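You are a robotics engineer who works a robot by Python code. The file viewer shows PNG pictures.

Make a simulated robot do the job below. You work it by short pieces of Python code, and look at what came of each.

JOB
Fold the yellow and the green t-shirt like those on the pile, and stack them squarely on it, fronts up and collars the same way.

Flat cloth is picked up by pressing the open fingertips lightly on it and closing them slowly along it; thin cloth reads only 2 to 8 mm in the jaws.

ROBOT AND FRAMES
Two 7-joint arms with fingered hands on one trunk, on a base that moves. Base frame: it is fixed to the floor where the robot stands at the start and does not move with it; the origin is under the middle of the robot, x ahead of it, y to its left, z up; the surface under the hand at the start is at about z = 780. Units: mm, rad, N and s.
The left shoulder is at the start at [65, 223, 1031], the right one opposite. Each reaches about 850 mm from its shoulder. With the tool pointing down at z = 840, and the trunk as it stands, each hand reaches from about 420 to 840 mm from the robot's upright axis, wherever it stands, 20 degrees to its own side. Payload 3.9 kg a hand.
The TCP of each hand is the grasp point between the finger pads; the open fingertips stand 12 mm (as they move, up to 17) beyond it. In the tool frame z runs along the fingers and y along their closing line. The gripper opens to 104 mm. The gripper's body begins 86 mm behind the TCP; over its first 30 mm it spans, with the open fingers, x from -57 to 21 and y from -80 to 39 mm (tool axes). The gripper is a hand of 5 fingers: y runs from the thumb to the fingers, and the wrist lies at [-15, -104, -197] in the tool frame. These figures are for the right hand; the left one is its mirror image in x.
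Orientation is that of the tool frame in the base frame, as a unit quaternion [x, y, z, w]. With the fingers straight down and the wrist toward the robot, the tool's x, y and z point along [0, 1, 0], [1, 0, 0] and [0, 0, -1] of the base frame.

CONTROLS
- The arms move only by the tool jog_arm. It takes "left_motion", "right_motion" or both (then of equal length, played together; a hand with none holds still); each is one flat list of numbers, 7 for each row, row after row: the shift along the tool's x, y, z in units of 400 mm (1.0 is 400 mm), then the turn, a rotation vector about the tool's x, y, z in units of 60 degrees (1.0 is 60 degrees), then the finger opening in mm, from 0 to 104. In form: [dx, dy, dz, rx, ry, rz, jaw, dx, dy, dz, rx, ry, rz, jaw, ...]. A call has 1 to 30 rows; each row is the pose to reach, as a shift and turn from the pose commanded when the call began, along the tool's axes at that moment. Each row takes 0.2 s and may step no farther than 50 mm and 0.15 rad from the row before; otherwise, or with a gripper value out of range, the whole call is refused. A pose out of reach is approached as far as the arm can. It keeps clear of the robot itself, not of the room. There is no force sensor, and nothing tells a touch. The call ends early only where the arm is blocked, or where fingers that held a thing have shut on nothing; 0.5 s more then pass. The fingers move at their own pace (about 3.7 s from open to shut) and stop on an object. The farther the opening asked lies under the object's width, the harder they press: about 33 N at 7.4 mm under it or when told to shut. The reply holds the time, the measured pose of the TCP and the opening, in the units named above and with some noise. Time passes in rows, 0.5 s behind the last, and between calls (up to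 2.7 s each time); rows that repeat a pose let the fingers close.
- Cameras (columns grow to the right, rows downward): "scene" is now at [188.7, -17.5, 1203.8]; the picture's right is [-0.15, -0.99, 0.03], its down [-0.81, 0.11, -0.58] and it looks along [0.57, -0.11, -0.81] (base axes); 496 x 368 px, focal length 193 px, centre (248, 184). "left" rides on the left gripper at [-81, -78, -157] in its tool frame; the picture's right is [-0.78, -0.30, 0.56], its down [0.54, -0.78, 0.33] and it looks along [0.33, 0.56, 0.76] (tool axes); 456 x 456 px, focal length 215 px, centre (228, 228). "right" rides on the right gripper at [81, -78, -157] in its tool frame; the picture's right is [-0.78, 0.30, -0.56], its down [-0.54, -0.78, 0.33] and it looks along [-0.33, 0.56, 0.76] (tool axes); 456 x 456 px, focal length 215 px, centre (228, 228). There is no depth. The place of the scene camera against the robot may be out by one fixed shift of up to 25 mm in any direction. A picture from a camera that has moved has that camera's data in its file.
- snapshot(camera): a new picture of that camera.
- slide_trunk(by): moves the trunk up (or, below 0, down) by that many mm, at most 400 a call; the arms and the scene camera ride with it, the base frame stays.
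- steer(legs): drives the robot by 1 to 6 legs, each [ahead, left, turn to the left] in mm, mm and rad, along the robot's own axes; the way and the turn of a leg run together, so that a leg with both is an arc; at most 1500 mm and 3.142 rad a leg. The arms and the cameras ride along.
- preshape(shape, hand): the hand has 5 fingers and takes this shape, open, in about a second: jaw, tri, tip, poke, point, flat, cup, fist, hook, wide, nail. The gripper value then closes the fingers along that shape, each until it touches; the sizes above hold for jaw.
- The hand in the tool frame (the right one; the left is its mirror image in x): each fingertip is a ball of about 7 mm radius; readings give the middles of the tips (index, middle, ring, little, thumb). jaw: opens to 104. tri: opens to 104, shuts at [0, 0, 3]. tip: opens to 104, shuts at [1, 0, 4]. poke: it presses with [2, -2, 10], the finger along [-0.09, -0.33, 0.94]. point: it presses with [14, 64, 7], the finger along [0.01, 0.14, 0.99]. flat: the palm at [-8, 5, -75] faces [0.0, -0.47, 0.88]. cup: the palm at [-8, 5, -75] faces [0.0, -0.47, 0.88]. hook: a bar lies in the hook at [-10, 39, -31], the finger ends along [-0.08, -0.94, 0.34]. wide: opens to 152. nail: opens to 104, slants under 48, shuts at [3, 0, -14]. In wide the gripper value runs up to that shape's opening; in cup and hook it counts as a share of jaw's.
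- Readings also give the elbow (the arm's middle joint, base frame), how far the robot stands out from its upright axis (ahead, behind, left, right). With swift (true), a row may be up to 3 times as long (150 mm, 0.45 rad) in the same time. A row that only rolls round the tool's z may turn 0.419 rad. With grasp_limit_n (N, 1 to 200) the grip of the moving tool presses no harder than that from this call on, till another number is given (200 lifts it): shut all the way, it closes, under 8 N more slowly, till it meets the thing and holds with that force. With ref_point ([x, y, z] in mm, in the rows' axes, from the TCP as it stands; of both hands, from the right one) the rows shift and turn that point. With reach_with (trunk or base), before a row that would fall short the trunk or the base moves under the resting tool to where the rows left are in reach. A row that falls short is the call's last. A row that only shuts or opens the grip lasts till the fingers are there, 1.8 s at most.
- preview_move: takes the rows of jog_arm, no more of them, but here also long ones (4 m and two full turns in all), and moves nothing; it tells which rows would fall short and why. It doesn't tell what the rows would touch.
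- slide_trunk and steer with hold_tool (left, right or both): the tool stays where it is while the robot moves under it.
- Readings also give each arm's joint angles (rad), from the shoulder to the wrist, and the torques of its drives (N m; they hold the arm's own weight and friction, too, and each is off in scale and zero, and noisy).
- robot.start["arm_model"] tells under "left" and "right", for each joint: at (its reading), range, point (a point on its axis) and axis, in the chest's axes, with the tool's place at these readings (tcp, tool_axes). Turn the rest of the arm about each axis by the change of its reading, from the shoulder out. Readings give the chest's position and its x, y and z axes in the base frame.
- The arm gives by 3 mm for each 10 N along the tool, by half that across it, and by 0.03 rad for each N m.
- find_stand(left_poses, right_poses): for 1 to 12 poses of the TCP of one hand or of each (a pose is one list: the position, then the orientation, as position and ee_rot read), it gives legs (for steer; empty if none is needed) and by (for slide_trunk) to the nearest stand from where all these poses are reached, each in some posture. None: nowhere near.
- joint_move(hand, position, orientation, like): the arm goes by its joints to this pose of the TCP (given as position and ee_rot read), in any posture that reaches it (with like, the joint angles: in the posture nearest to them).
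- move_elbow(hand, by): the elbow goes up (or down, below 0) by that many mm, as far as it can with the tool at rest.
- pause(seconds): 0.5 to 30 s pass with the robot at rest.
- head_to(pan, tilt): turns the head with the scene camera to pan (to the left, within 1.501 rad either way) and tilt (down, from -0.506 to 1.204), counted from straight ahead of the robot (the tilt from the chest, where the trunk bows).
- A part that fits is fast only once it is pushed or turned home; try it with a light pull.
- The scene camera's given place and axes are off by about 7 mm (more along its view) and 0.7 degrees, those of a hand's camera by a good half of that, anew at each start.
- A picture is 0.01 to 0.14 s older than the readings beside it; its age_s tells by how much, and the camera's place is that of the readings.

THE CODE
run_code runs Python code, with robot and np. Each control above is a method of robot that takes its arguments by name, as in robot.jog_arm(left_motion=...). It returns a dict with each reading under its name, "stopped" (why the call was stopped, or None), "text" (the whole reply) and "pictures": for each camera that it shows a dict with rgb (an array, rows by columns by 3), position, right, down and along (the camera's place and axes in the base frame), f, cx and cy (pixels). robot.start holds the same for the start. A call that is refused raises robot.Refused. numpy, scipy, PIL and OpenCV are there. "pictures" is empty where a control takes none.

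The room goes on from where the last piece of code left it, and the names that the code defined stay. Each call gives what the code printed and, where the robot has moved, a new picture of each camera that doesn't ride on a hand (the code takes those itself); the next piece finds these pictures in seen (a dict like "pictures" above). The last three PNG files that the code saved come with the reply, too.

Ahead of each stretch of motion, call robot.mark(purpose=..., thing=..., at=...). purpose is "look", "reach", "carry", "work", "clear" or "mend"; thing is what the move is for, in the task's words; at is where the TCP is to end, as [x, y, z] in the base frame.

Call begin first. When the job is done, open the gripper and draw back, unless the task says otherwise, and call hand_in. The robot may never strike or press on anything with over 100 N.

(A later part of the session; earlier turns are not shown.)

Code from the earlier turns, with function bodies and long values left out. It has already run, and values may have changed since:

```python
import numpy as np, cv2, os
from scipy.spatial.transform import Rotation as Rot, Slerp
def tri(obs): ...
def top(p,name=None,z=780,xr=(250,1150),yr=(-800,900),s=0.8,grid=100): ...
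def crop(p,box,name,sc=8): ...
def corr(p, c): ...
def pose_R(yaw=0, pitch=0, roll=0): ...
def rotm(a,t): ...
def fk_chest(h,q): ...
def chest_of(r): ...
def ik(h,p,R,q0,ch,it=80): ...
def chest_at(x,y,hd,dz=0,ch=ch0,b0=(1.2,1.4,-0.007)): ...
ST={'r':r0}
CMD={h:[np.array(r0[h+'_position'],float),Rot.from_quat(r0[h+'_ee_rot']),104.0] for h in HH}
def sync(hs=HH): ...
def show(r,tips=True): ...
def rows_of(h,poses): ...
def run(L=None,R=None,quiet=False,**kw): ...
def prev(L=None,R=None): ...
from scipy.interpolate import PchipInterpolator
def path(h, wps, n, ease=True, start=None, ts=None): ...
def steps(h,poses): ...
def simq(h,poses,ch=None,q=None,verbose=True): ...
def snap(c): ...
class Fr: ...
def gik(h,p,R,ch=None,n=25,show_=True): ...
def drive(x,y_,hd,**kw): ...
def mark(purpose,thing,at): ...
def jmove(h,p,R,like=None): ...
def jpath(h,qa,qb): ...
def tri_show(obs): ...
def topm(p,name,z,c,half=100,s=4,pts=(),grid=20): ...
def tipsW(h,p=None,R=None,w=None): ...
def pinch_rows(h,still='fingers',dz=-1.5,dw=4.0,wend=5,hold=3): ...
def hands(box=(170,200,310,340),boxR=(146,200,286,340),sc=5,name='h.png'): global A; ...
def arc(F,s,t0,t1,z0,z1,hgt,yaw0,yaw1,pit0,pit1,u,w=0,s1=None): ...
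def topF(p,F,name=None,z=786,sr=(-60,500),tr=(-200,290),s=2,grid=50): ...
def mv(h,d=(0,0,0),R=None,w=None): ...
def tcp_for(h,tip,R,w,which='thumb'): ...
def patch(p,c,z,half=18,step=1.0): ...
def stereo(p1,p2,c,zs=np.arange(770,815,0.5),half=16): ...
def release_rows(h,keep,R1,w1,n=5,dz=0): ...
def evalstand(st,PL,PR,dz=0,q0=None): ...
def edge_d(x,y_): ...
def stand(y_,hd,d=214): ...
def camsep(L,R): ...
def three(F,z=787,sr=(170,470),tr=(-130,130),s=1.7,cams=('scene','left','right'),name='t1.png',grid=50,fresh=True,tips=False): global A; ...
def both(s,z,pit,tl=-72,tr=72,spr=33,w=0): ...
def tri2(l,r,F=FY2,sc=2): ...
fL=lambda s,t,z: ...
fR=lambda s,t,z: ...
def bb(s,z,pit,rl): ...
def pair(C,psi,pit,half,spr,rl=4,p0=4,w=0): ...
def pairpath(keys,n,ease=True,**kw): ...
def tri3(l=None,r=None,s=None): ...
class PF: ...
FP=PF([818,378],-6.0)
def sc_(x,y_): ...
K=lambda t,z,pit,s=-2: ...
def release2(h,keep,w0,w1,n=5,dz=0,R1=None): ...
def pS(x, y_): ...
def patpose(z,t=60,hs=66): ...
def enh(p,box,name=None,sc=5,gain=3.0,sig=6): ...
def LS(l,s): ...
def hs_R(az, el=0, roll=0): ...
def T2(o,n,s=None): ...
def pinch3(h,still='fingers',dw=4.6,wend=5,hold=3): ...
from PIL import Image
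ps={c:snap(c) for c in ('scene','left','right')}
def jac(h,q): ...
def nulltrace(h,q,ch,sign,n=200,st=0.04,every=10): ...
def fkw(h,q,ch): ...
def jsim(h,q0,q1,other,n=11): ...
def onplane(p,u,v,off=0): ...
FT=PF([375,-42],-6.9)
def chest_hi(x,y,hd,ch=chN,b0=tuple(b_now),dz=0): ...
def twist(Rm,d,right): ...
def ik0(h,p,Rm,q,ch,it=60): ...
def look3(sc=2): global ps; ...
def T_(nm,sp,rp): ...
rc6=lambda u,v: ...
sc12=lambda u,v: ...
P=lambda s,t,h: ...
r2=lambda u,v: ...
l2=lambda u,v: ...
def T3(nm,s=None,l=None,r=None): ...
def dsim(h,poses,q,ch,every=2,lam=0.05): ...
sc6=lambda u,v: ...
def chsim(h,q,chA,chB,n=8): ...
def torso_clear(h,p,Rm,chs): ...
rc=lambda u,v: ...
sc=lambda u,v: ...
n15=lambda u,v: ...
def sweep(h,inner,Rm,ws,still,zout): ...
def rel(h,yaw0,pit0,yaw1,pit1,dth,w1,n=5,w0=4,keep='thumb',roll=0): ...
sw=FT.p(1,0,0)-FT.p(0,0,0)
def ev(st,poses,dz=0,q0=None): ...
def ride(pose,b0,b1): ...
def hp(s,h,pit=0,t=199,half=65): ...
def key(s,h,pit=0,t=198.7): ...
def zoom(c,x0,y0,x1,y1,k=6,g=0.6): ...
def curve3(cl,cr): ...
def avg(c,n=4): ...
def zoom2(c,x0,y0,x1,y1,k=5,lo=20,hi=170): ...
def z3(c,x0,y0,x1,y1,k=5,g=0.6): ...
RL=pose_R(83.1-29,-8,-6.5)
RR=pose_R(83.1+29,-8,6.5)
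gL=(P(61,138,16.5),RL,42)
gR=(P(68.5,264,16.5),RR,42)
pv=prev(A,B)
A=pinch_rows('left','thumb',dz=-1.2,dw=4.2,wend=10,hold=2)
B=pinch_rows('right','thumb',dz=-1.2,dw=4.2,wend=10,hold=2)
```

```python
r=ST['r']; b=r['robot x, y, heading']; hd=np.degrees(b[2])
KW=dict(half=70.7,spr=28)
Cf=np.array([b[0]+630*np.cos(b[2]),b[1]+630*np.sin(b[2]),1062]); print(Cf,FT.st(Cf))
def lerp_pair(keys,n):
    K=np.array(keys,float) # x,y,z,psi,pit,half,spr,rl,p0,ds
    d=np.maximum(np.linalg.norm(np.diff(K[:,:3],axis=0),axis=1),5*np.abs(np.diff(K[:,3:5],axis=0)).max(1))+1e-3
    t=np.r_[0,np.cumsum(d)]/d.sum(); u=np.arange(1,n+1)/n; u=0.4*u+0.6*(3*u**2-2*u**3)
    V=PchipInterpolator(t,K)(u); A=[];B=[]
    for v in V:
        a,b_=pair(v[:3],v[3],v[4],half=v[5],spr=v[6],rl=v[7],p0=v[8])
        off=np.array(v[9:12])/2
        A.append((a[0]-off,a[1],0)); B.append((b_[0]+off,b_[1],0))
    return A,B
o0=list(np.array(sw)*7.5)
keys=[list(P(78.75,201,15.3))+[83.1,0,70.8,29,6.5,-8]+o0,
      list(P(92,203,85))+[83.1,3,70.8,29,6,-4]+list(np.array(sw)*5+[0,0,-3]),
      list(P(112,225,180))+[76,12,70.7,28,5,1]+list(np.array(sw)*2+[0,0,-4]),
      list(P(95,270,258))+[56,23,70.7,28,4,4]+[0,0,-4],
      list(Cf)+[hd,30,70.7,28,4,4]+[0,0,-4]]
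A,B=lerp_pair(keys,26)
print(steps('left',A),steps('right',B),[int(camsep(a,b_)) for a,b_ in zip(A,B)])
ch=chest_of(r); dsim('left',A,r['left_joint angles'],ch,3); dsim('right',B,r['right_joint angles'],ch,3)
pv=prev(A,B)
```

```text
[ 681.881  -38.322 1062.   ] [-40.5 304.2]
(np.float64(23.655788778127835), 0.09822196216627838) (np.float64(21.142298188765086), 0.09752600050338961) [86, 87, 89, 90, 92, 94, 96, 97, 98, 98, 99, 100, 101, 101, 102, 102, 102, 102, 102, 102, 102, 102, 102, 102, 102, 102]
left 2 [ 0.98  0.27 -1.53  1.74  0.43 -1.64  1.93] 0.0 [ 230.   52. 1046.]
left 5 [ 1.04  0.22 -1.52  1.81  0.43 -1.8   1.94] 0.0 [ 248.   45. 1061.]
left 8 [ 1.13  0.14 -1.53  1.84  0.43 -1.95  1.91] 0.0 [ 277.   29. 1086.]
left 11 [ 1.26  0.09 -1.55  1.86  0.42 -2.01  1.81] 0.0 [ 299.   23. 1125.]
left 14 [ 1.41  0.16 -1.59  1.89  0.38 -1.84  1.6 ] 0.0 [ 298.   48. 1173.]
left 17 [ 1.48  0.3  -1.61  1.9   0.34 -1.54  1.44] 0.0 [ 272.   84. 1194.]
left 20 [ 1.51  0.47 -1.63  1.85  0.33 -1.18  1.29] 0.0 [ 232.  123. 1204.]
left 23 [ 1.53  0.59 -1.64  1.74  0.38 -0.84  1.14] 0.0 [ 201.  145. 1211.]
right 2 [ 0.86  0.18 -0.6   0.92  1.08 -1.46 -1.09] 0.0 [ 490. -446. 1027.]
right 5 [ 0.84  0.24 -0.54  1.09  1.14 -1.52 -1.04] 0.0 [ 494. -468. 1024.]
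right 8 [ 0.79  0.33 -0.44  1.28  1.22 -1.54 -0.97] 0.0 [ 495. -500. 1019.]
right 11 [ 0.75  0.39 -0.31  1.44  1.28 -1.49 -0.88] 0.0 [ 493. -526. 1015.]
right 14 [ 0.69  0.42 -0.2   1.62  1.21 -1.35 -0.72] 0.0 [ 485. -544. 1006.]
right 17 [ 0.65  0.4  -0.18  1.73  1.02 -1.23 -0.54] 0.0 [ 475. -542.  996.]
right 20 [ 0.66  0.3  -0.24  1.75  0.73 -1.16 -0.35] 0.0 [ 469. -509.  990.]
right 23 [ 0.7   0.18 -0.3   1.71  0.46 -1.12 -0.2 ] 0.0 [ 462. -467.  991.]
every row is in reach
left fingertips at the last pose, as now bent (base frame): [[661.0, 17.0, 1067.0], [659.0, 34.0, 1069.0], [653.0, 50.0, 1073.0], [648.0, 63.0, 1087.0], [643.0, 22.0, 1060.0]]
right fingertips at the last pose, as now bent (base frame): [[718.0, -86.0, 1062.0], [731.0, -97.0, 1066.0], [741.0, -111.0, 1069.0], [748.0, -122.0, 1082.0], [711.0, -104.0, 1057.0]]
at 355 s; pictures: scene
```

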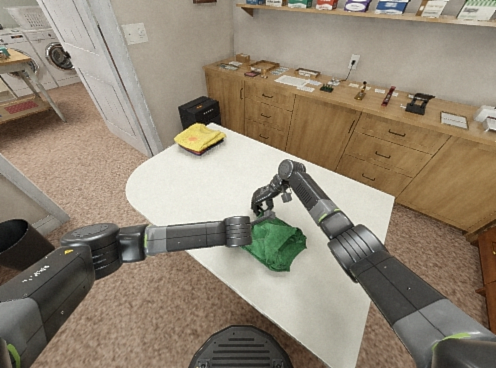

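```python
keys[1]=list(P(88,206,85))+[83.1,4,70.8,29,6,-4]+list(np.array(sw)*5+[0,0,-3])
keys[2]=list(P(102,232,180))+[75,15,70.7,28,5,1]+list(np.array(sw)*2+[0,0,-4])
keys[3]=list(P(75,275,258))+[55,25,70.7,28,4,4]+[0,0,-4]
A,B=lerp_pair(keys,26)
mark('carry','green t-shirt',FP.p(-2,15,862))
run(A[:12],B[:12]); look3()
```

```text
left  p=[ 529.9 -151.3  972.3] d=[ 0.5 -1.5  0.3] dR=[0.001 0.002 0.005] w=5.8
   tips(tool) i,m,t [[-4.8, 12.9, 4.7], [12.4, 10.5, 3.7], [-2.3, -4.6, 0.9]]  low z [964.  965.2 968.3 981.2 963.1]  q [1.265, 0.096, -1.573, 1.843, 0.384, -1.998, 1.782]  tau [11.57, -0.36, 6.53, 1.36, -0.32, -0.63, 0.05]
right p=[ 664.9 -193.9  968.1] d=[ 0.2 -2.2  0.1] dR=[ 0.001 -0.002  0.004] w=8.9
   tips(tool) i,m,t [[6.5, 13.5, 3.6], [-10.5, 11.7, 3.7], [1.0, -5.0, 0.9]]  low z [961.  961.3 963.6 977.6 958.8]  q [0.737, 0.379, -0.3, 1.431, 1.276, -1.454, -0.918]  tau [16.38, 2.75, 4.83, 4.28, 0.32, 0.84, -0.07]
t 358.3 base [128.1, -338.7, 0.497] chest [104.6, -350.7, 1227.5]
at 359 s; pictures: scene, s.png, h.png
```

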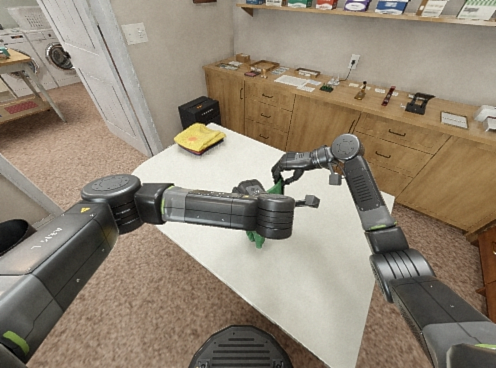

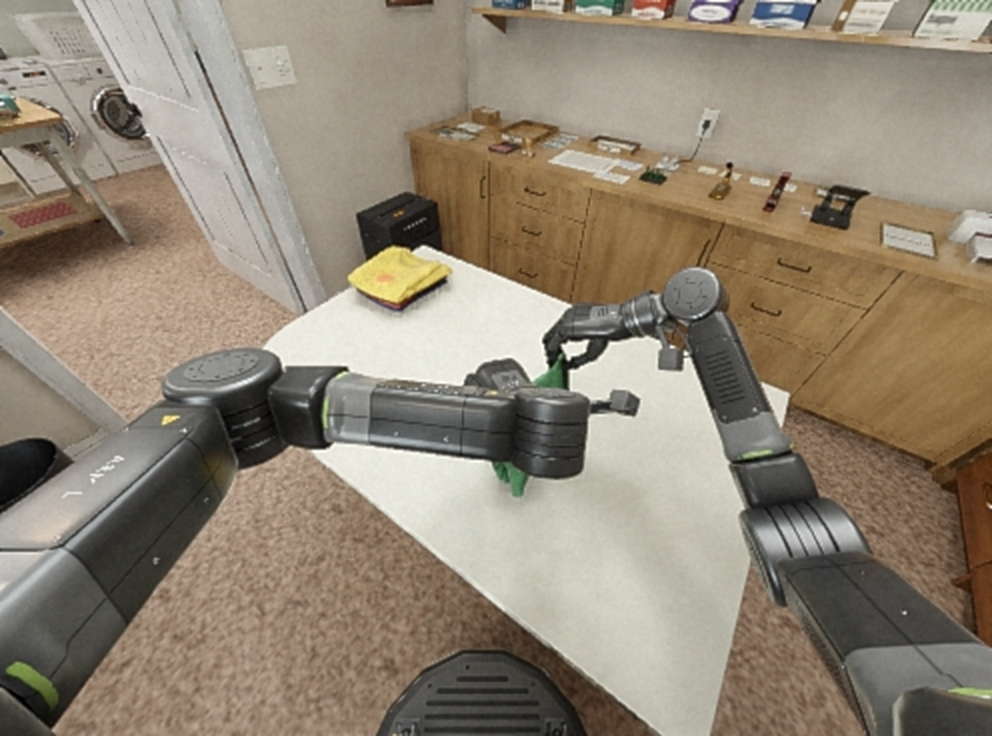

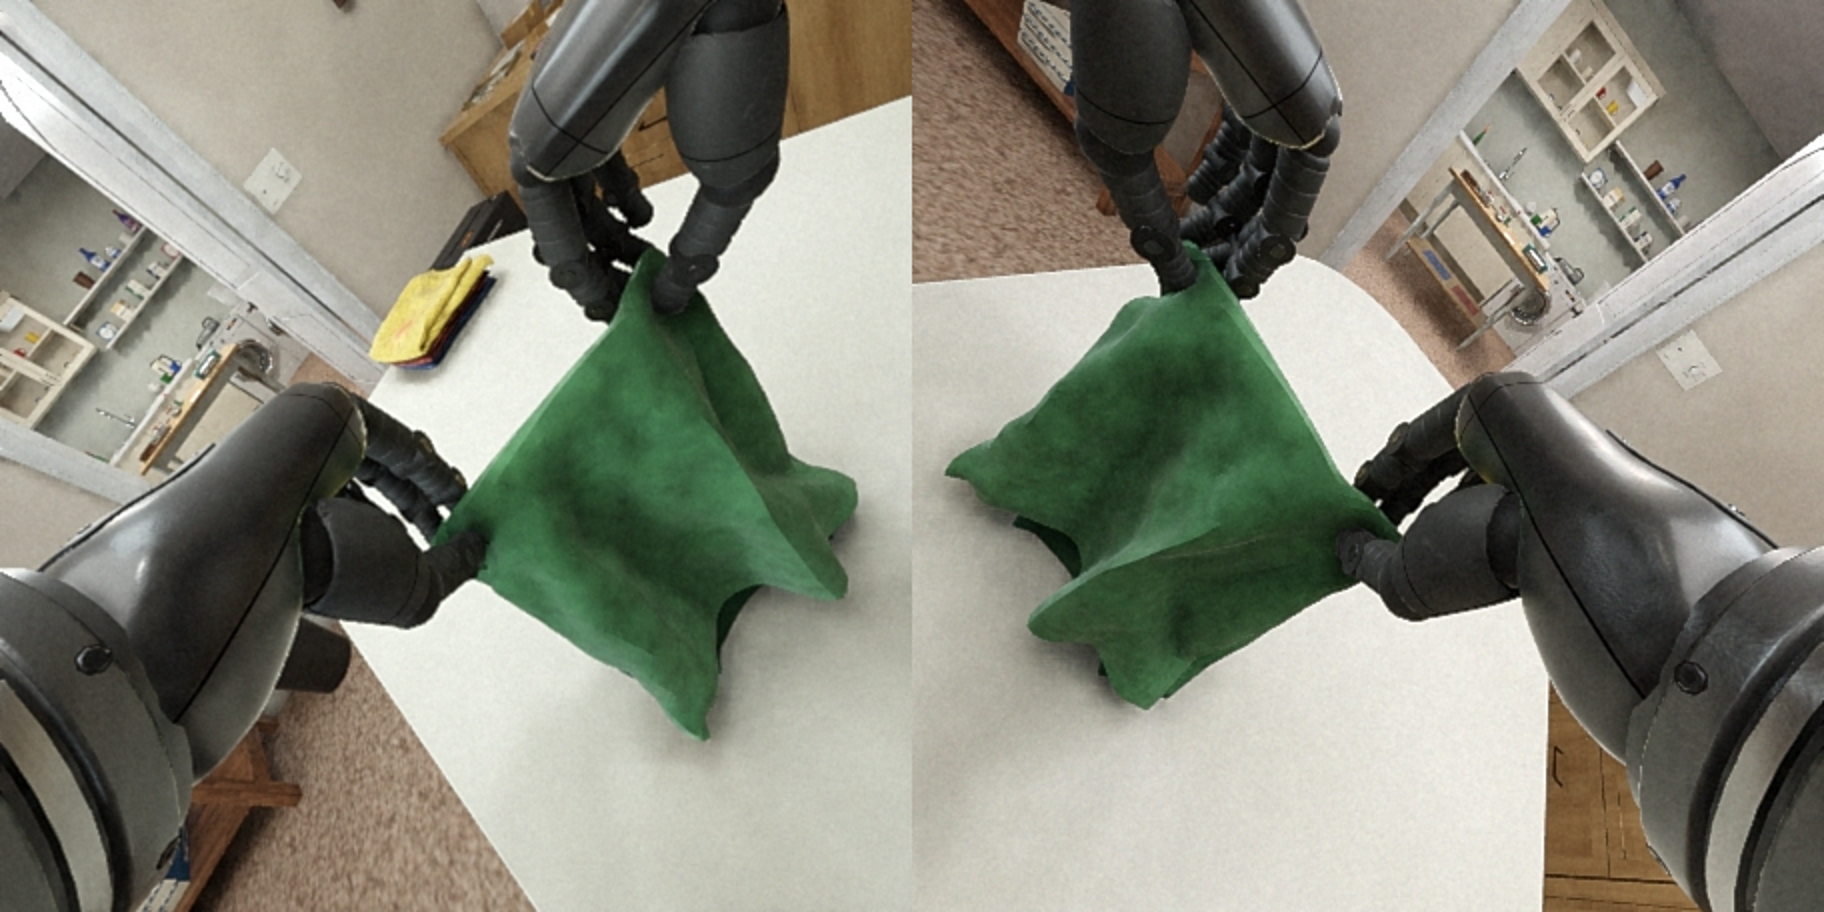

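```python
run(A[12:],B[12:]); look3()
for c in ('left','right','scene'): ps[c]=avg(c)
z3('scene',180,130,320,260,7).save('z.png')
```

```text
left  p=[ 648.2   24.5 1063.8] d=[ 0.   0.7 -0.2] dR=[0.003 0.005 0.   ] w=5.7
   tips(tool) i,m,t [[-4.8, 12.9, 4.7], [12.4, 10.5, 3.7], [-4.4, -5.3, 0.8]]  low z [1058.3 1061.1 1064.3 1078.2 1052.7]  q [1.569, 0.623, -1.689, 1.672, 0.443, -0.684, 1.08]  tau [13.17, 2.41, 7.87, -0.35, -0.49, -0.06, 0.05]
right p=[ 714.8 -100.1 1060.1] d=[-0.8  0.4  0.1] dR=[-0.     0.001  0.001] w=1.3
   tips(tool) i,m,t [[5.9, 10.4, 4.9], [-11.1, 9.0, 5.1], [1.0, -8.4, 2.7]]  low z [1053.1 1055.2 1058.  1072.6 1046.4]  q [0.754, 0.202, -0.429, 1.681, 0.365, -1.079, -0.023]  tau [15.18, 0.64, 4.58, 4.82, -0.66, 0.91, -0.08]
t 364.6 base [128.1, -338.7, 0.497] chest [104.2, -348.4, 1227.3]
at 367 s; pictures: scene, s.png, h.png, z.png
```

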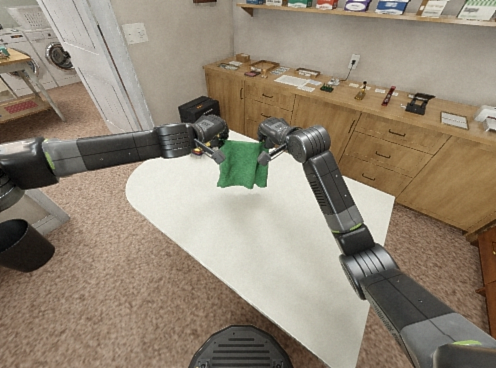

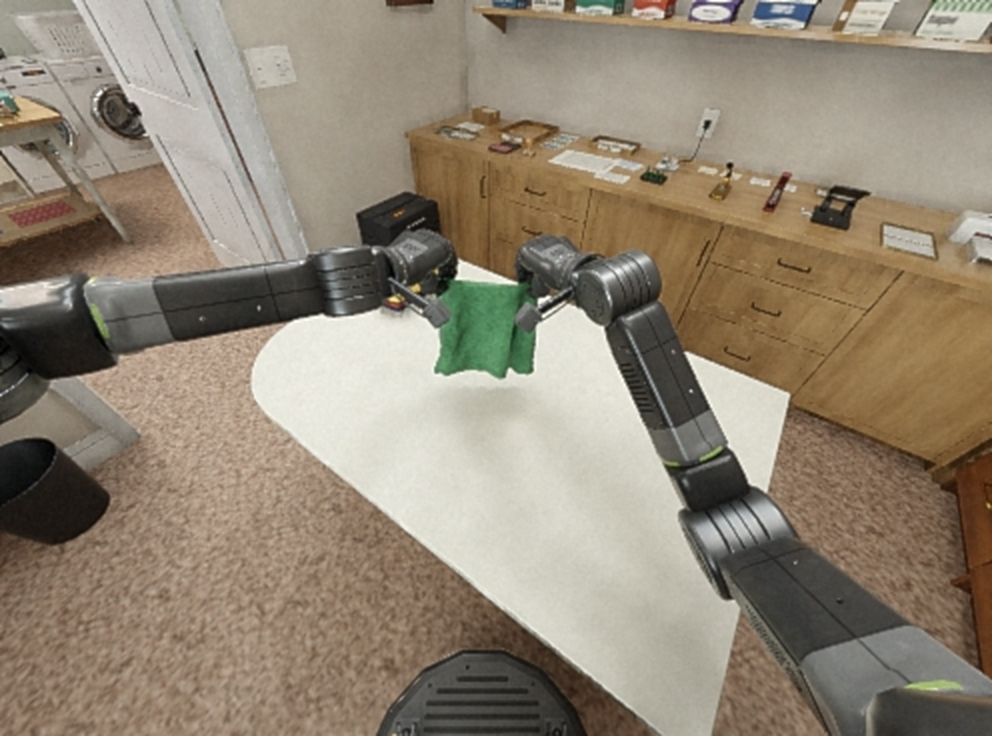

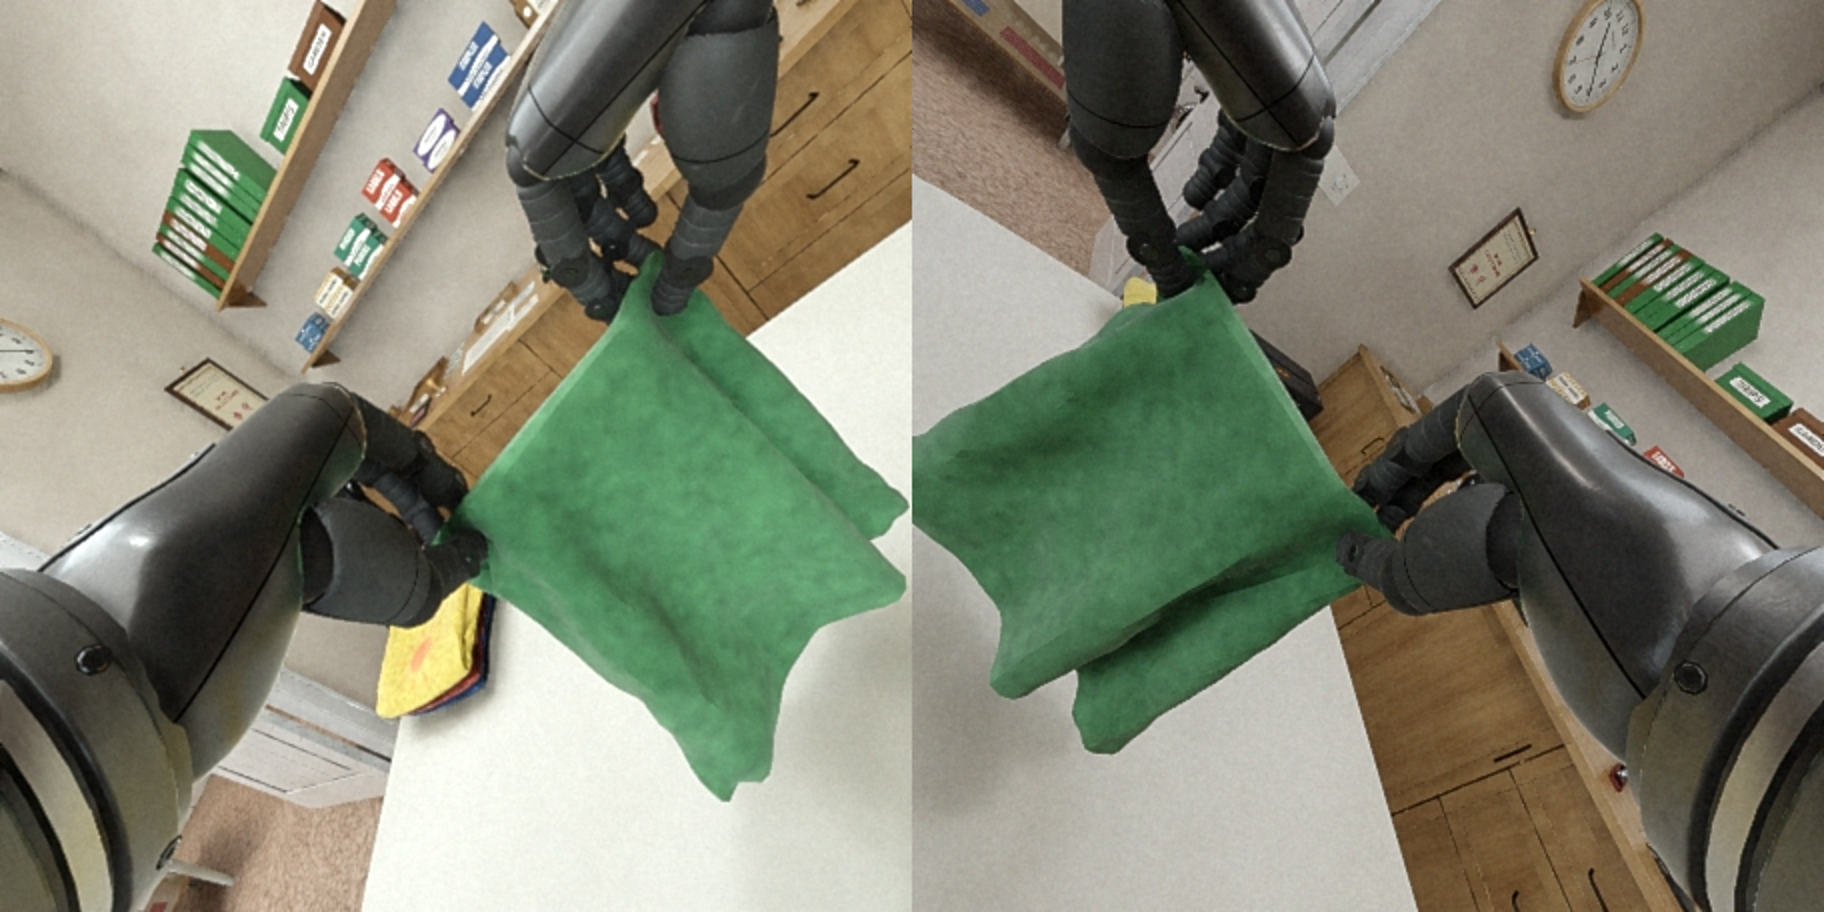

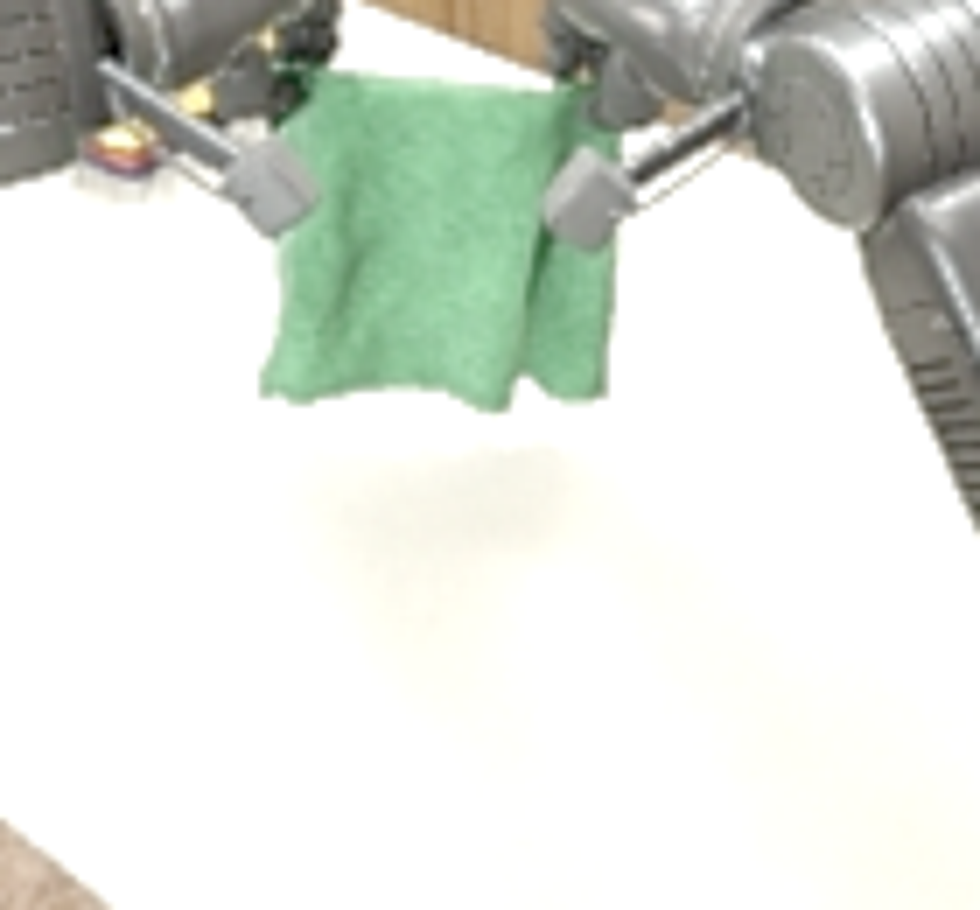

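```python
C=(CMD['left'][0]+CMD['right'][0])/2
Rb=Rot.from_euler('z',b[2])
def rel3(nm,**k):
    o=[(ps[c],*q) for c,q in k.items()]; X,res=tri(o); print(nm,'ahead,left',np.round(Rb.inv().apply(X-C)[:2]),'z',round(X[2]),np.round(res,1).tolist())
rel3('left corner',scene=(180+264/7,130+393/7),left=l2(728,799))
rel3('flute',scene=(180+498/7,130+411/7),left=l2(903,595),right=r2(1005,697))
rel3('right corner',scene=(180+603/7,130+397/7),left=l2(908,507),right=r2(1112,752))
rel3('hem mid',scene=(180+400/7,130+388/7),left=l2(812,635),right=r2(985,585))
r=ST['r']; chN=chest_of(r); b_now=r['robot x, y, heading']
st3=stand(440,-0.115,226); ch3=chest_hi(*st3,ch=chN,b0=b_now); print(st3)
sL=ride(CMD['left'],b_now,st3); sR=ride(CMD['right'],b_now,st3); Cs=(sL[0]+sR[0])/2; print(FP.st(Cs))
def kp(t,z,pit,s=-2,psi=-6): return list(FP.p(s,t,z))+[psi,pit]
A,B=pairpath([list(Cs)+[np.degrees(st3[2]),30],kp(200,1065,30),kp(234,1058,33),kp(237,1030,33),kp(190,1015,31),kp(140,989,29),kp(90,949,27),kp(46,901,28),kp(15,863,30)],30,**KW)
dsim('left',A,r['left_joint angles'],ch3,3); dsim('right',B,r['right_joint angles'],ch3,3)
```

```text
left corner ahead,left [-62.  90.] z 926 [[-0.3, -0.0], [0.7, -0.9]]
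flute ahead,left [-53. -29.] z 897 [[-0.2, 1.3], [-2.1, -6.3], [-0.4, -4.4]]
right corner ahead,left [-18. -86.] z 870 [[-0.9, 1.3], [-4.6, -6.1], [-1.3, 0.2]]
hem mid ahead,left [-47.  17.] z 914 [[1.4, 0.0], [-1.8, 2.4], [-1.7, -2.3]]
(205.65458207452164, 440, -0.115)
[ 8.8 14.5]
left 2 [ 1.57  0.57 -1.71  1.53  0.49 -0.59  1.04] 0.0 [ 546.  790. 1222.]
left 5 [ 1.6   0.47 -1.76  1.29  0.62 -0.46  0.94] 0.0 [ 557.  761. 1230.]
left 8 [ 1.67  0.29 -1.96  0.92  1.03 -0.23  0.71] 0.0 [ 569.  704. 1247.]
left 11 [ 1.5  -0.06 -1.45  0.1   2.05 -0.36 -0.87] 0.047 [ 564.  596. 1201.]
left 14 [ 1.39 -0.15 -0.89 -0.04  1.9  -0.34 -1.31] 0.224 [ 559.  624. 1145.]
left 17 [ 1.58 -0.26 -0.69 -0.5   2.21 -0.42 -1.82] 0.0 [ 543.  531. 1243.]
left 20 [ 1.64 -0.37 -0.64 -0.83  2.5  -0.54 -2.15] 0.0 [ 527.  501. 1262.]
left 23 [ 1.61 -0.44 -0.66 -1.    2.74 -0.65 -2.36] 0.0 [ 516.  482. 1251.]
left 26 [ 1.54 -0.48 -0.67 -1.08  2.91 -0.75 -2.5 ] 0.0 [ 509.  470. 1232.]
left 29 [ 1.49 -0.5  -0.68 -1.12  3.02 -0.82 -2.6 ] 0.0 [ 505.  465. 1216.]
right 2 [ 0.83  0.18 -0.43  1.53  0.4  -1.01 -0.07] 0.0 [ 435.  144. 1019.]
right 5 [ 0.94  0.13 -0.44  1.28  0.45 -0.9  -0.15] 0.0 [ 460.  156. 1048.]
right 8 [ 1.12  0.06 -0.45  0.89  0.56 -0.73 -0.3 ] 0.0 [ 491.  177. 1098.]
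right 11 [ 1.38 -0.05 -0.81  0.29  1.15 -0.43 -0.6 ] 0.1 [ 520.  248. 1222.]
right 14 [ 1.3   0.05 -1.25  0.45  1.59 -0.23 -0.61] 0.274 [ 515.  253. 1174.]
right 17 [ 1.56 -0.28 -0.73 -0.46  2.19 -0.41 -1.76] 0.0 [ 514.  287. 1236.]
right 20 [ 1.63 -0.39 -0.67 -0.8   2.5  -0.53 -2.11] 0.0 [ 504.  322. 1256.]
right 23 [ 1.59 -0.46 -0.69 -0.97  2.74 -0.64 -2.32] 0.0 [ 496.  344. 1246.]
right 26 [ 1.53 -0.5  -0.7  -1.06  2.91 -0.73 -2.48] 0.0 [ 491.  357. 1227.]
right 29 [ 1.47 -0.52 -0.71 -1.1   3.02 -0.8  -2.58] 0.0 [ 488.  363. 1212.]
at 367 s; pictures: none, as the robot has not moved
```

```python
chL=chest_at(*b_now); print(chL[0],np.round(chL[1],2),chN[0])
def sim_trunk(h,q,pose,c0,c1,n=8):
    for i in range(1,n+1):
        u=i/n; Rm=Rot.from_matrix(c0[1]); R1=Rot.from_matrix(c1[1]); Ru=Rm*Rot.from_rotvec((Rm.inv()*R1).as_rotvec()*u)
        q=dsim(h,[pose],q,(c0[0]+(c1[0]-c0[0])*u,Ru.as_matrix()),1 if i%4==0 else 9)
    return q
ql=sim_trunk('left',r['left_joint angles'],CMD['left'],chN,chL); qr=sim_trunk('right',r['right_joint angles'],CMD['right'],chN,chL)
ch3=chest_at(*st3)
dsim('left',A,ql,ch3,3); dsim('right',B,qr,ch3,3)
```

```text
[ 152.446 -327.557 1038.2  ] [[ 0.86 -0.48  0.17]
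 [ 0.47  0.88  0.09]
 [-0.19  0.    0.98]] [ 104.2 -348.4 1227.3]
left 0 [ 1.86  0.66 -1.65  1.77  0.71 -0.79  0.95] 0.0 [ 198.  168. 1176.]
left 0 [ 2.12  0.67 -1.57  1.78  0.99 -0.9   0.81] 0.0 [ 207.  173. 1126.]
right 0 [ 1.01  0.18 -0.39  1.78  0.41 -1.35  0.02] 0.0 [ 527. -432.  945.]
right 0 [ 1.32  0.14 -0.35  1.79  0.45 -1.58  0.06] 0.0 [ 575. -391.  909.]
left 2 [ 2.11  0.63 -1.58  1.66  1.02 -0.85  0.73] 0.0 [ 571.  802. 1124.]
left 5 [ 2.08  0.55 -1.58  1.45  1.09 -0.76  0.59] 0.0 [ 583.  778. 1122.]
left 8 [ 2.05  0.43 -1.58  1.14  1.25 -0.68  0.36] 0.0 [ 598.  739. 1117.]
left 11 [ 1.98  0.19 -1.48  0.62  1.51 -0.63 -0.11] 0.0 [ 613.  662. 1103.]
left 14 [ 1.91  0.19 -1.5   0.62  1.48 -0.52 -0.12] 0.0 [ 618.  661. 1080.]
left 17 [ 1.97  0.44 -1.66  1.18  1.14 -0.57  0.47] 0.0 [ 603.  743. 1092.]
left 20 [ 1.94  0.57 -1.67  1.46  0.93 -0.65  0.72] 0.0 [ 592.  781. 1080.]
left 23 [ 1.86  0.65 -1.66  1.67  0.71 -0.71  0.91] 0.0 [ 583.  806. 1056.]
left 26 [ 1.76  0.7  -1.64  1.81  0.51 -0.77  1.04] 0.0 [ 576.  821. 1030.]
left 29 [ 1.69  0.73 -1.63  1.89  0.36 -0.8   1.12] 0.0 [ 570.  829. 1009.]
right 2 [ 1.36  0.12 -0.35  1.66  0.45 -1.5   0.01] 0.0 [547. 145. 921.]
right 5 [ 1.43  0.09 -0.36  1.45  0.46 -1.37 -0.06] 0.0 [555. 153. 941.]
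right 8 [ 1.54  0.04 -0.35  1.13  0.49 -1.2  -0.16] 0.0 [566. 168. 975.]
right 11 [ 1.74 -0.04 -0.33  0.58  0.56 -0.91 -0.36] 0.0 [ 573.  195. 1043.]
right 14 [ 1.67 -0.04 -0.33  0.58  0.57 -0.81 -0.4 ] 0.0 [ 573.  195. 1019.]
right 17 [ 1.41  0.05 -0.37  1.16  0.47 -1.1  -0.17] 0.0 [555. 166. 934.]
right 20 [ 1.24  0.1  -0.38  1.45  0.43 -1.23 -0.08] 0.0 [532. 154. 882.]
right 23 [ 1.07  0.14 -0.39  1.66  0.39 -1.26 -0.03] 0.0 [502. 145. 837.]
right 26 [ 0.93  0.17 -0.41  1.8   0.34 -1.23 -0.  ] 0.0 [470. 139. 803.]
right 29 [ 0.83  0.18 -0.42  1.87  0.3  -1.18  0.01] 0.0 [445. 136. 782.]
at 367 s; pictures: none, as the robot has not moved
```

```python
r=robot.slide_trunk(by=-165,hold_tool='both'); ST['r']=r; old={h:list(CMD[h]) for h in CMD}; sync(); show(r)
print({h:np.round(CMD[h][0]-old[h][0],1) for h in CMD}, r['left_elbow'],r['right_elbow'],r['chest axes'],r['stands out'])
look3()
```

```text
left  p=[ 647.9   23.5 1064.8] d=[0. 0. 0.] dR=[0. 0. 0.] w=5.7
   tips(tool) i,m,t [[-4.8, 12.9, 4.7], [12.4, 10.5, 3.7], [-4.4, -5.3, 0.8]]  low z [1059.3 1062.1 1065.3 1079.2 1053.7]  q [2.056, 0.667, -1.58, 1.785, 0.927, -0.892, 0.841]  tau [12.78, 0.54, 8.22, -1.52, -0.61, 0.2, -0.15]
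right p=[ 715.1 -100.4 1060.9] d=[0. 0. 0.] dR=[0. 0. 0.] w=0.3
   tips(tool) i,m,t [[5.0, 10.7, 6.0], [-11.1, 9.0, 5.1], [0.4, -7.5, 2.1]]  low z [1053.3 1056.1 1058.9 1072.6 1048.3]  q [1.241, 0.15, -0.356, 1.801, 0.45, -1.531, 0.047]  tau [16.09, 0.43, 4.15, 2.5, -0.86, 0.89, -0.03]
t 369.6 base [128.1, -338.6, 0.497] chest [143.3, -327.3, 1060.3]
{'left': array([-0.3, -0.3,  0.8]), 'right': array([-0.5,  0.1,  0.9])} [204.0, 172.0, 1140.0] [562.0, -402.0, 918.0] [[0.8663, 0.4717, -0.1645], [-0.4783, 0.8782, -0.0005], [0.1443, 0.0791, 0.9864]] [660.0, 420.0, 480.0, 330.0]
at 370 s; pictures: scene, s.png, h.png
```

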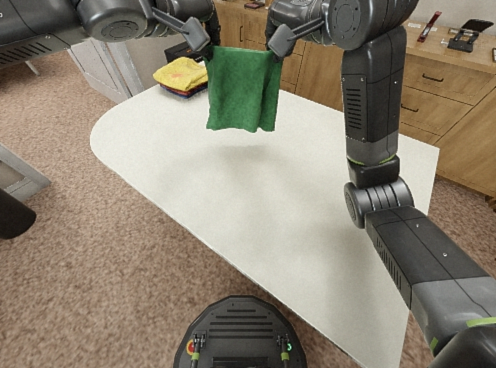

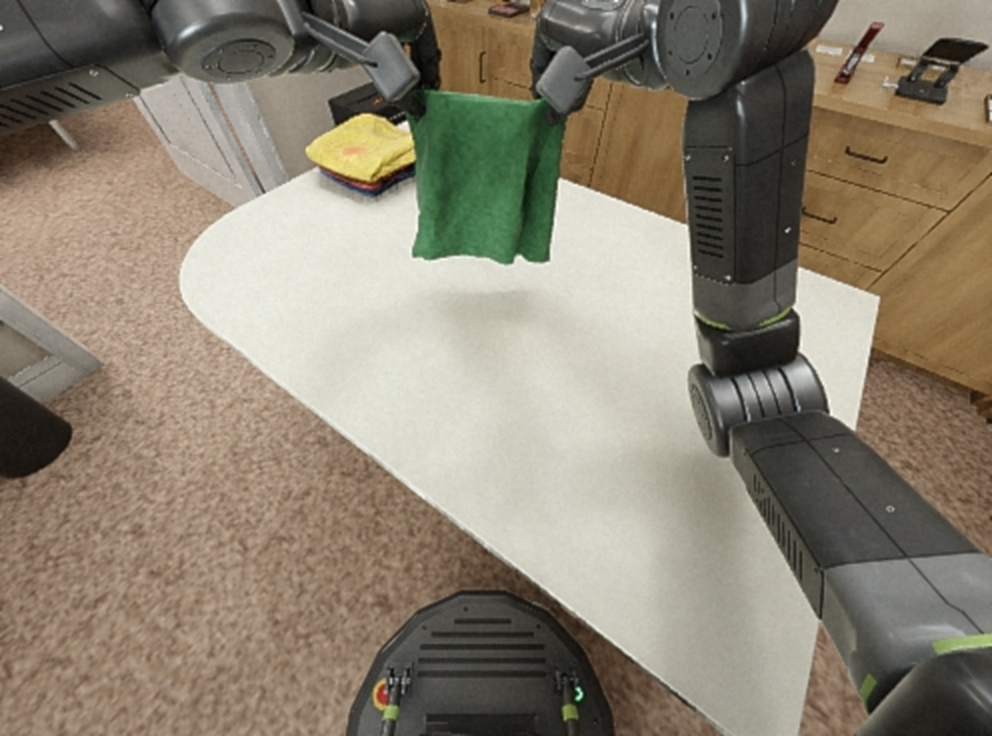

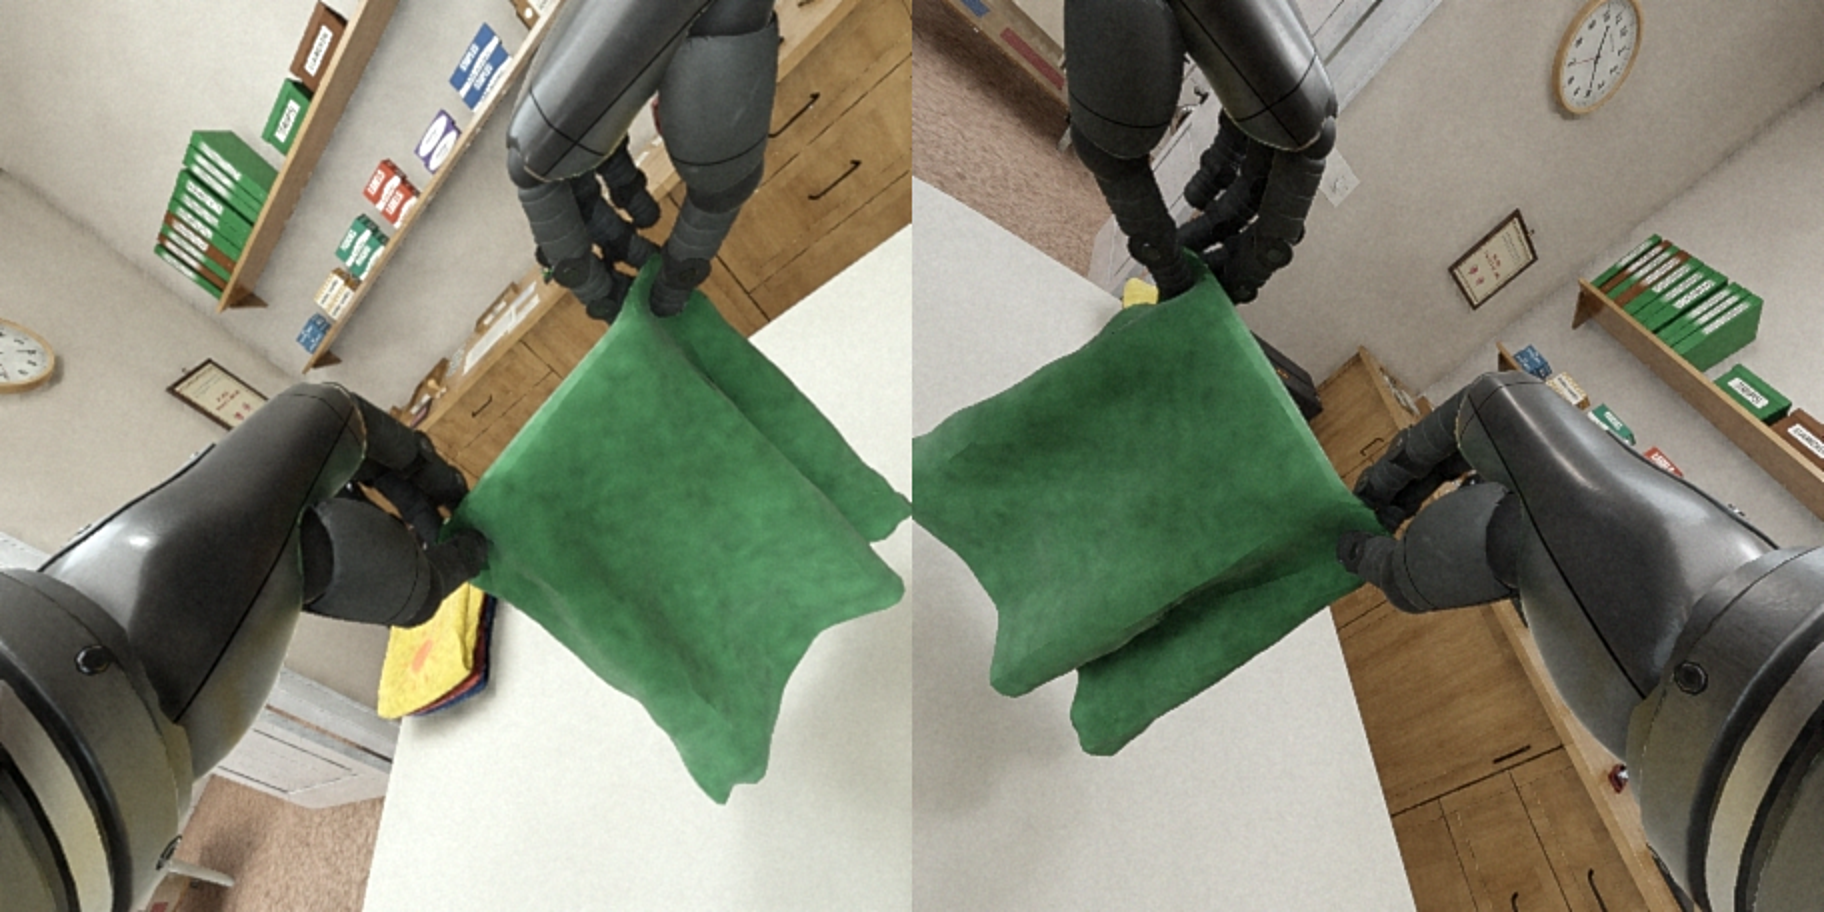

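```python
C=(CMD['left'][0]+CMD['right'][0])/2
rel3('left corner',scene=(206.5,127.5),left=l2(724,802))
rel3('flute',scene=(254,132),left=l2(901,597),right=r2(1005,696))
rel3('right corner',scene=(274,130),left=l2(912,515),right=r2(1112,754))
rel3('hem mid',scene=(238,128),left=l2(812,637),right=r2(985,585))
r=ST['r']; chN=chest_of(r); b_now=r['robot x, y, heading']
st3=stand(425,-0.11,221); ch3=chest_hi(*st3,ch=chN,b0=b_now); print(st3)
sL=ride(CMD['left'],b_now,st3); sR=ride(CMD['right'],b_now,st3); Cs=(sL[0]+sR[0])/2; print(FP.st(Cs))
A,B=pairpath([list(Cs)+[np.degrees(st3[2]),30],kp(200,1065,30),kp(234,1058,33),kp(237,1030,33),kp(190,1015,31),kp(140,989,29),kp(90,949,27),kp(46,901,28),kp(15,863,30)],30,**KW)
dsim('left',A,r['left_joint angles'],ch3,6)
# right arm with the elbow raised
q=np.array(r['right_joint angles'],float)
for i in range(40):
    x,Rx,pts,axs,J=jac('right',q); n=np.linalg.svd(J)[2][-1]; 
    z0=(chN[1]@pts[3])[2]; z1=(chN[1]@jac('right',q+0.01*n)[2][3])[2]
    q=q+0.04*n*np.sign(z1-z0); q=dsim('right',[CMD['right']],q,chN,9)
    el=chN[0]+chN[1]@jac('right',q)[2][3]
    if el[2]>1060: break
print(np.round(q,2),el); dsim('right',B,q,ch3,3)
```

```text
left corner ahead,left [-54.  94.] z 915 [[-0.7, -0.0], [0.9, -1.9]]
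flute ahead,left [-53. -29.] z 897 [[-0.5, 1.3], [-0.4, -5.8], [-1.0, -3.5]]
right corner ahead,left [-24. -84.] z 877 [[-1.6, 1.9], [-3.9, -9.5], [-3.7, -0.7]]
hem mid ahead,left [-43.  14.] z 908 [[-0.6, -0.6], [0.4, 1.0], [0.4, 2.6]]
(208.877139979859, 425, -0.11)
[20.3 18.8]
left 5 [ 2.02  0.56 -1.6   1.46  1.05 -0.73  0.62] 0.0 [ 581.  771. 1134.]
left 11 [ 1.92  0.22 -1.5   0.64  1.52 -0.58 -0.13] 0.0 [ 611.  661. 1115.]
left 17 [ 1.91  0.47 -1.69  1.19  1.1  -0.53  0.5 ] 0.0 [ 599.  741. 1105.]
left 23 [ 1.78  0.67 -1.66  1.67  0.65 -0.68  0.93] 0.0 [ 577.  802. 1064.]
left 29 [ 1.59  0.75 -1.62  1.87  0.3  -0.76  1.12] 0.0 [ 561.  824. 1016.]
[ 1.74  0.65 -1.19  1.79  0.84 -1.07  0.64] [ 609.238 -534.488 1064.794]
right 2 [ 1.75  0.59 -1.19  1.66  0.86 -1.02  0.57] 0.0 [ 504.    5. 1067.]
right 5 [ 1.77  0.5  -1.21  1.44  0.9  -0.93  0.46] 0.0 [ 521.   30. 1071.]
right 8 [ 1.79  0.35 -1.21  1.12  0.99 -0.82  0.27] 0.0 [ 542.   71. 1079.]
right 11 [ 1.83  0.1  -1.16  0.57  1.2  -0.67 -0.14] 0.0 [ 563.  150. 1094.]
right 14 [ 1.76  0.11 -1.18  0.59  1.17 -0.58 -0.12] 0.0 [ 564.  146. 1070.]
right 17 [ 1.69  0.37 -1.28  1.15  0.9  -0.72  0.36] 0.0 [ 541.   67. 1048.]
right 20 [ 1.62  0.48 -1.28  1.44  0.77 -0.82  0.55] 0.0 [ 522.   34. 1025.]
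right 23 [ 1.52  0.56 -1.29  1.64  0.61 -0.86  0.7 ] 0.0 [504.  13. 998.]
right 26 [ 1.41  0.61 -1.29  1.77  0.45 -0.88  0.81] 0.0 [489.   2. 972.]
right 29 [ 1.33  0.63 -1.29  1.84  0.32 -0.89  0.87] 0.0 [477.  -4. 953.]
at 370 s; pictures: none, as the robot has not moved
```

```python
r=robot.move_elbow(hand='right',by=125); ST['r']=r; print(r['stopped'],r['right_elbow'],r['right_grip_width'],r['left_grip_width'],np.round(np.array(r['right_position'])-CMD['right'][0],1))
st3=stand(440,-0.11,222); print(st3)
b=np.array(r['robot x, y, heading'])
# the arc from here: where does it bulge?
dth=st3[2]-b[2]; d=Rot.from_euler('z',-b[2]).apply([st3[0]-b[0],st3[1]-b[1],0])[:2]
V=np.array([[np.sin(dth),-(1-np.cos(dth))],[1-np.cos(dth),np.sin(dth)]])/dth; v=np.linalg.solve(V,d)
for u in np.linspace(0.1,1,10):
    th=dth*u; Vu=np.array([[np.sin(th),-(1-np.cos(th))],[1-np.cos(th),np.sin(th)]])/th
    p=b[:2]+Rot.from_euler('z',b[2]).apply(list(Vu@v*u)+[0])[:2]; h=b[2]+th
    print(np.round(p),round(h,2),round(edge_d(*p)),np.round(FP.st(np.r_[p+630*np.array([np.cos(h),np.sin(h)]),0])))
```

```text
None [610.0, -521.0, 1034.0] 0.2 5.7 [ 0.5  0.2 -1.4]
(209.68277945619334, 440, -0.11)
[ 115. -260.] 0.44 232 [384. -93.]
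[ 106. -181.] 0.38 250 [340. -91.]
[ 102. -102.] 0.31 263 [295. -86.]
[103. -22.] 0.25 272 [252. -79.]
[109.  57.] 0.19 276 [208. -69.]
[120. 136.] 0.13 275 [166. -56.]
[135. 214.] 0.07 269 [124. -41.]
[156. 291.] 0.01 258 [ 83. -24.]
[180. 366.] -0.05 242 [44. -4.]
[210. 440.] -0.11 222 [ 5. 18.]
at 372 s; pictures: scene
```

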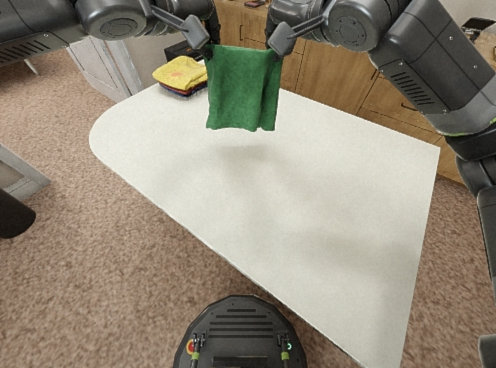

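```python
drive(*st3); look3()
C=(CMD['left'][0]+CMD['right'][0])/2; print(FP.st(C),C[2],FP.st(CMD['left'][0]),FP.st(CMD['right'][0]))
```

```text
left  p=[ 833.1  442.1 1063.9] d=[0. 0. 0.] dR=[0. 0. 0.] w=5.7
right p=[ 819.3  302.4 1059.8] d=[0. 0. 0.] dR=[0. 0. 0.] w=0.0
t 379.8 base [199.4, 438.5, -0.101] chest [218.6, 436.3, 1058.8]
[4.9 8.8] 1061.85 [-65.3   8.3] [75.   9.2]
at 380 s; pictures: scene, s.png, h.png
```

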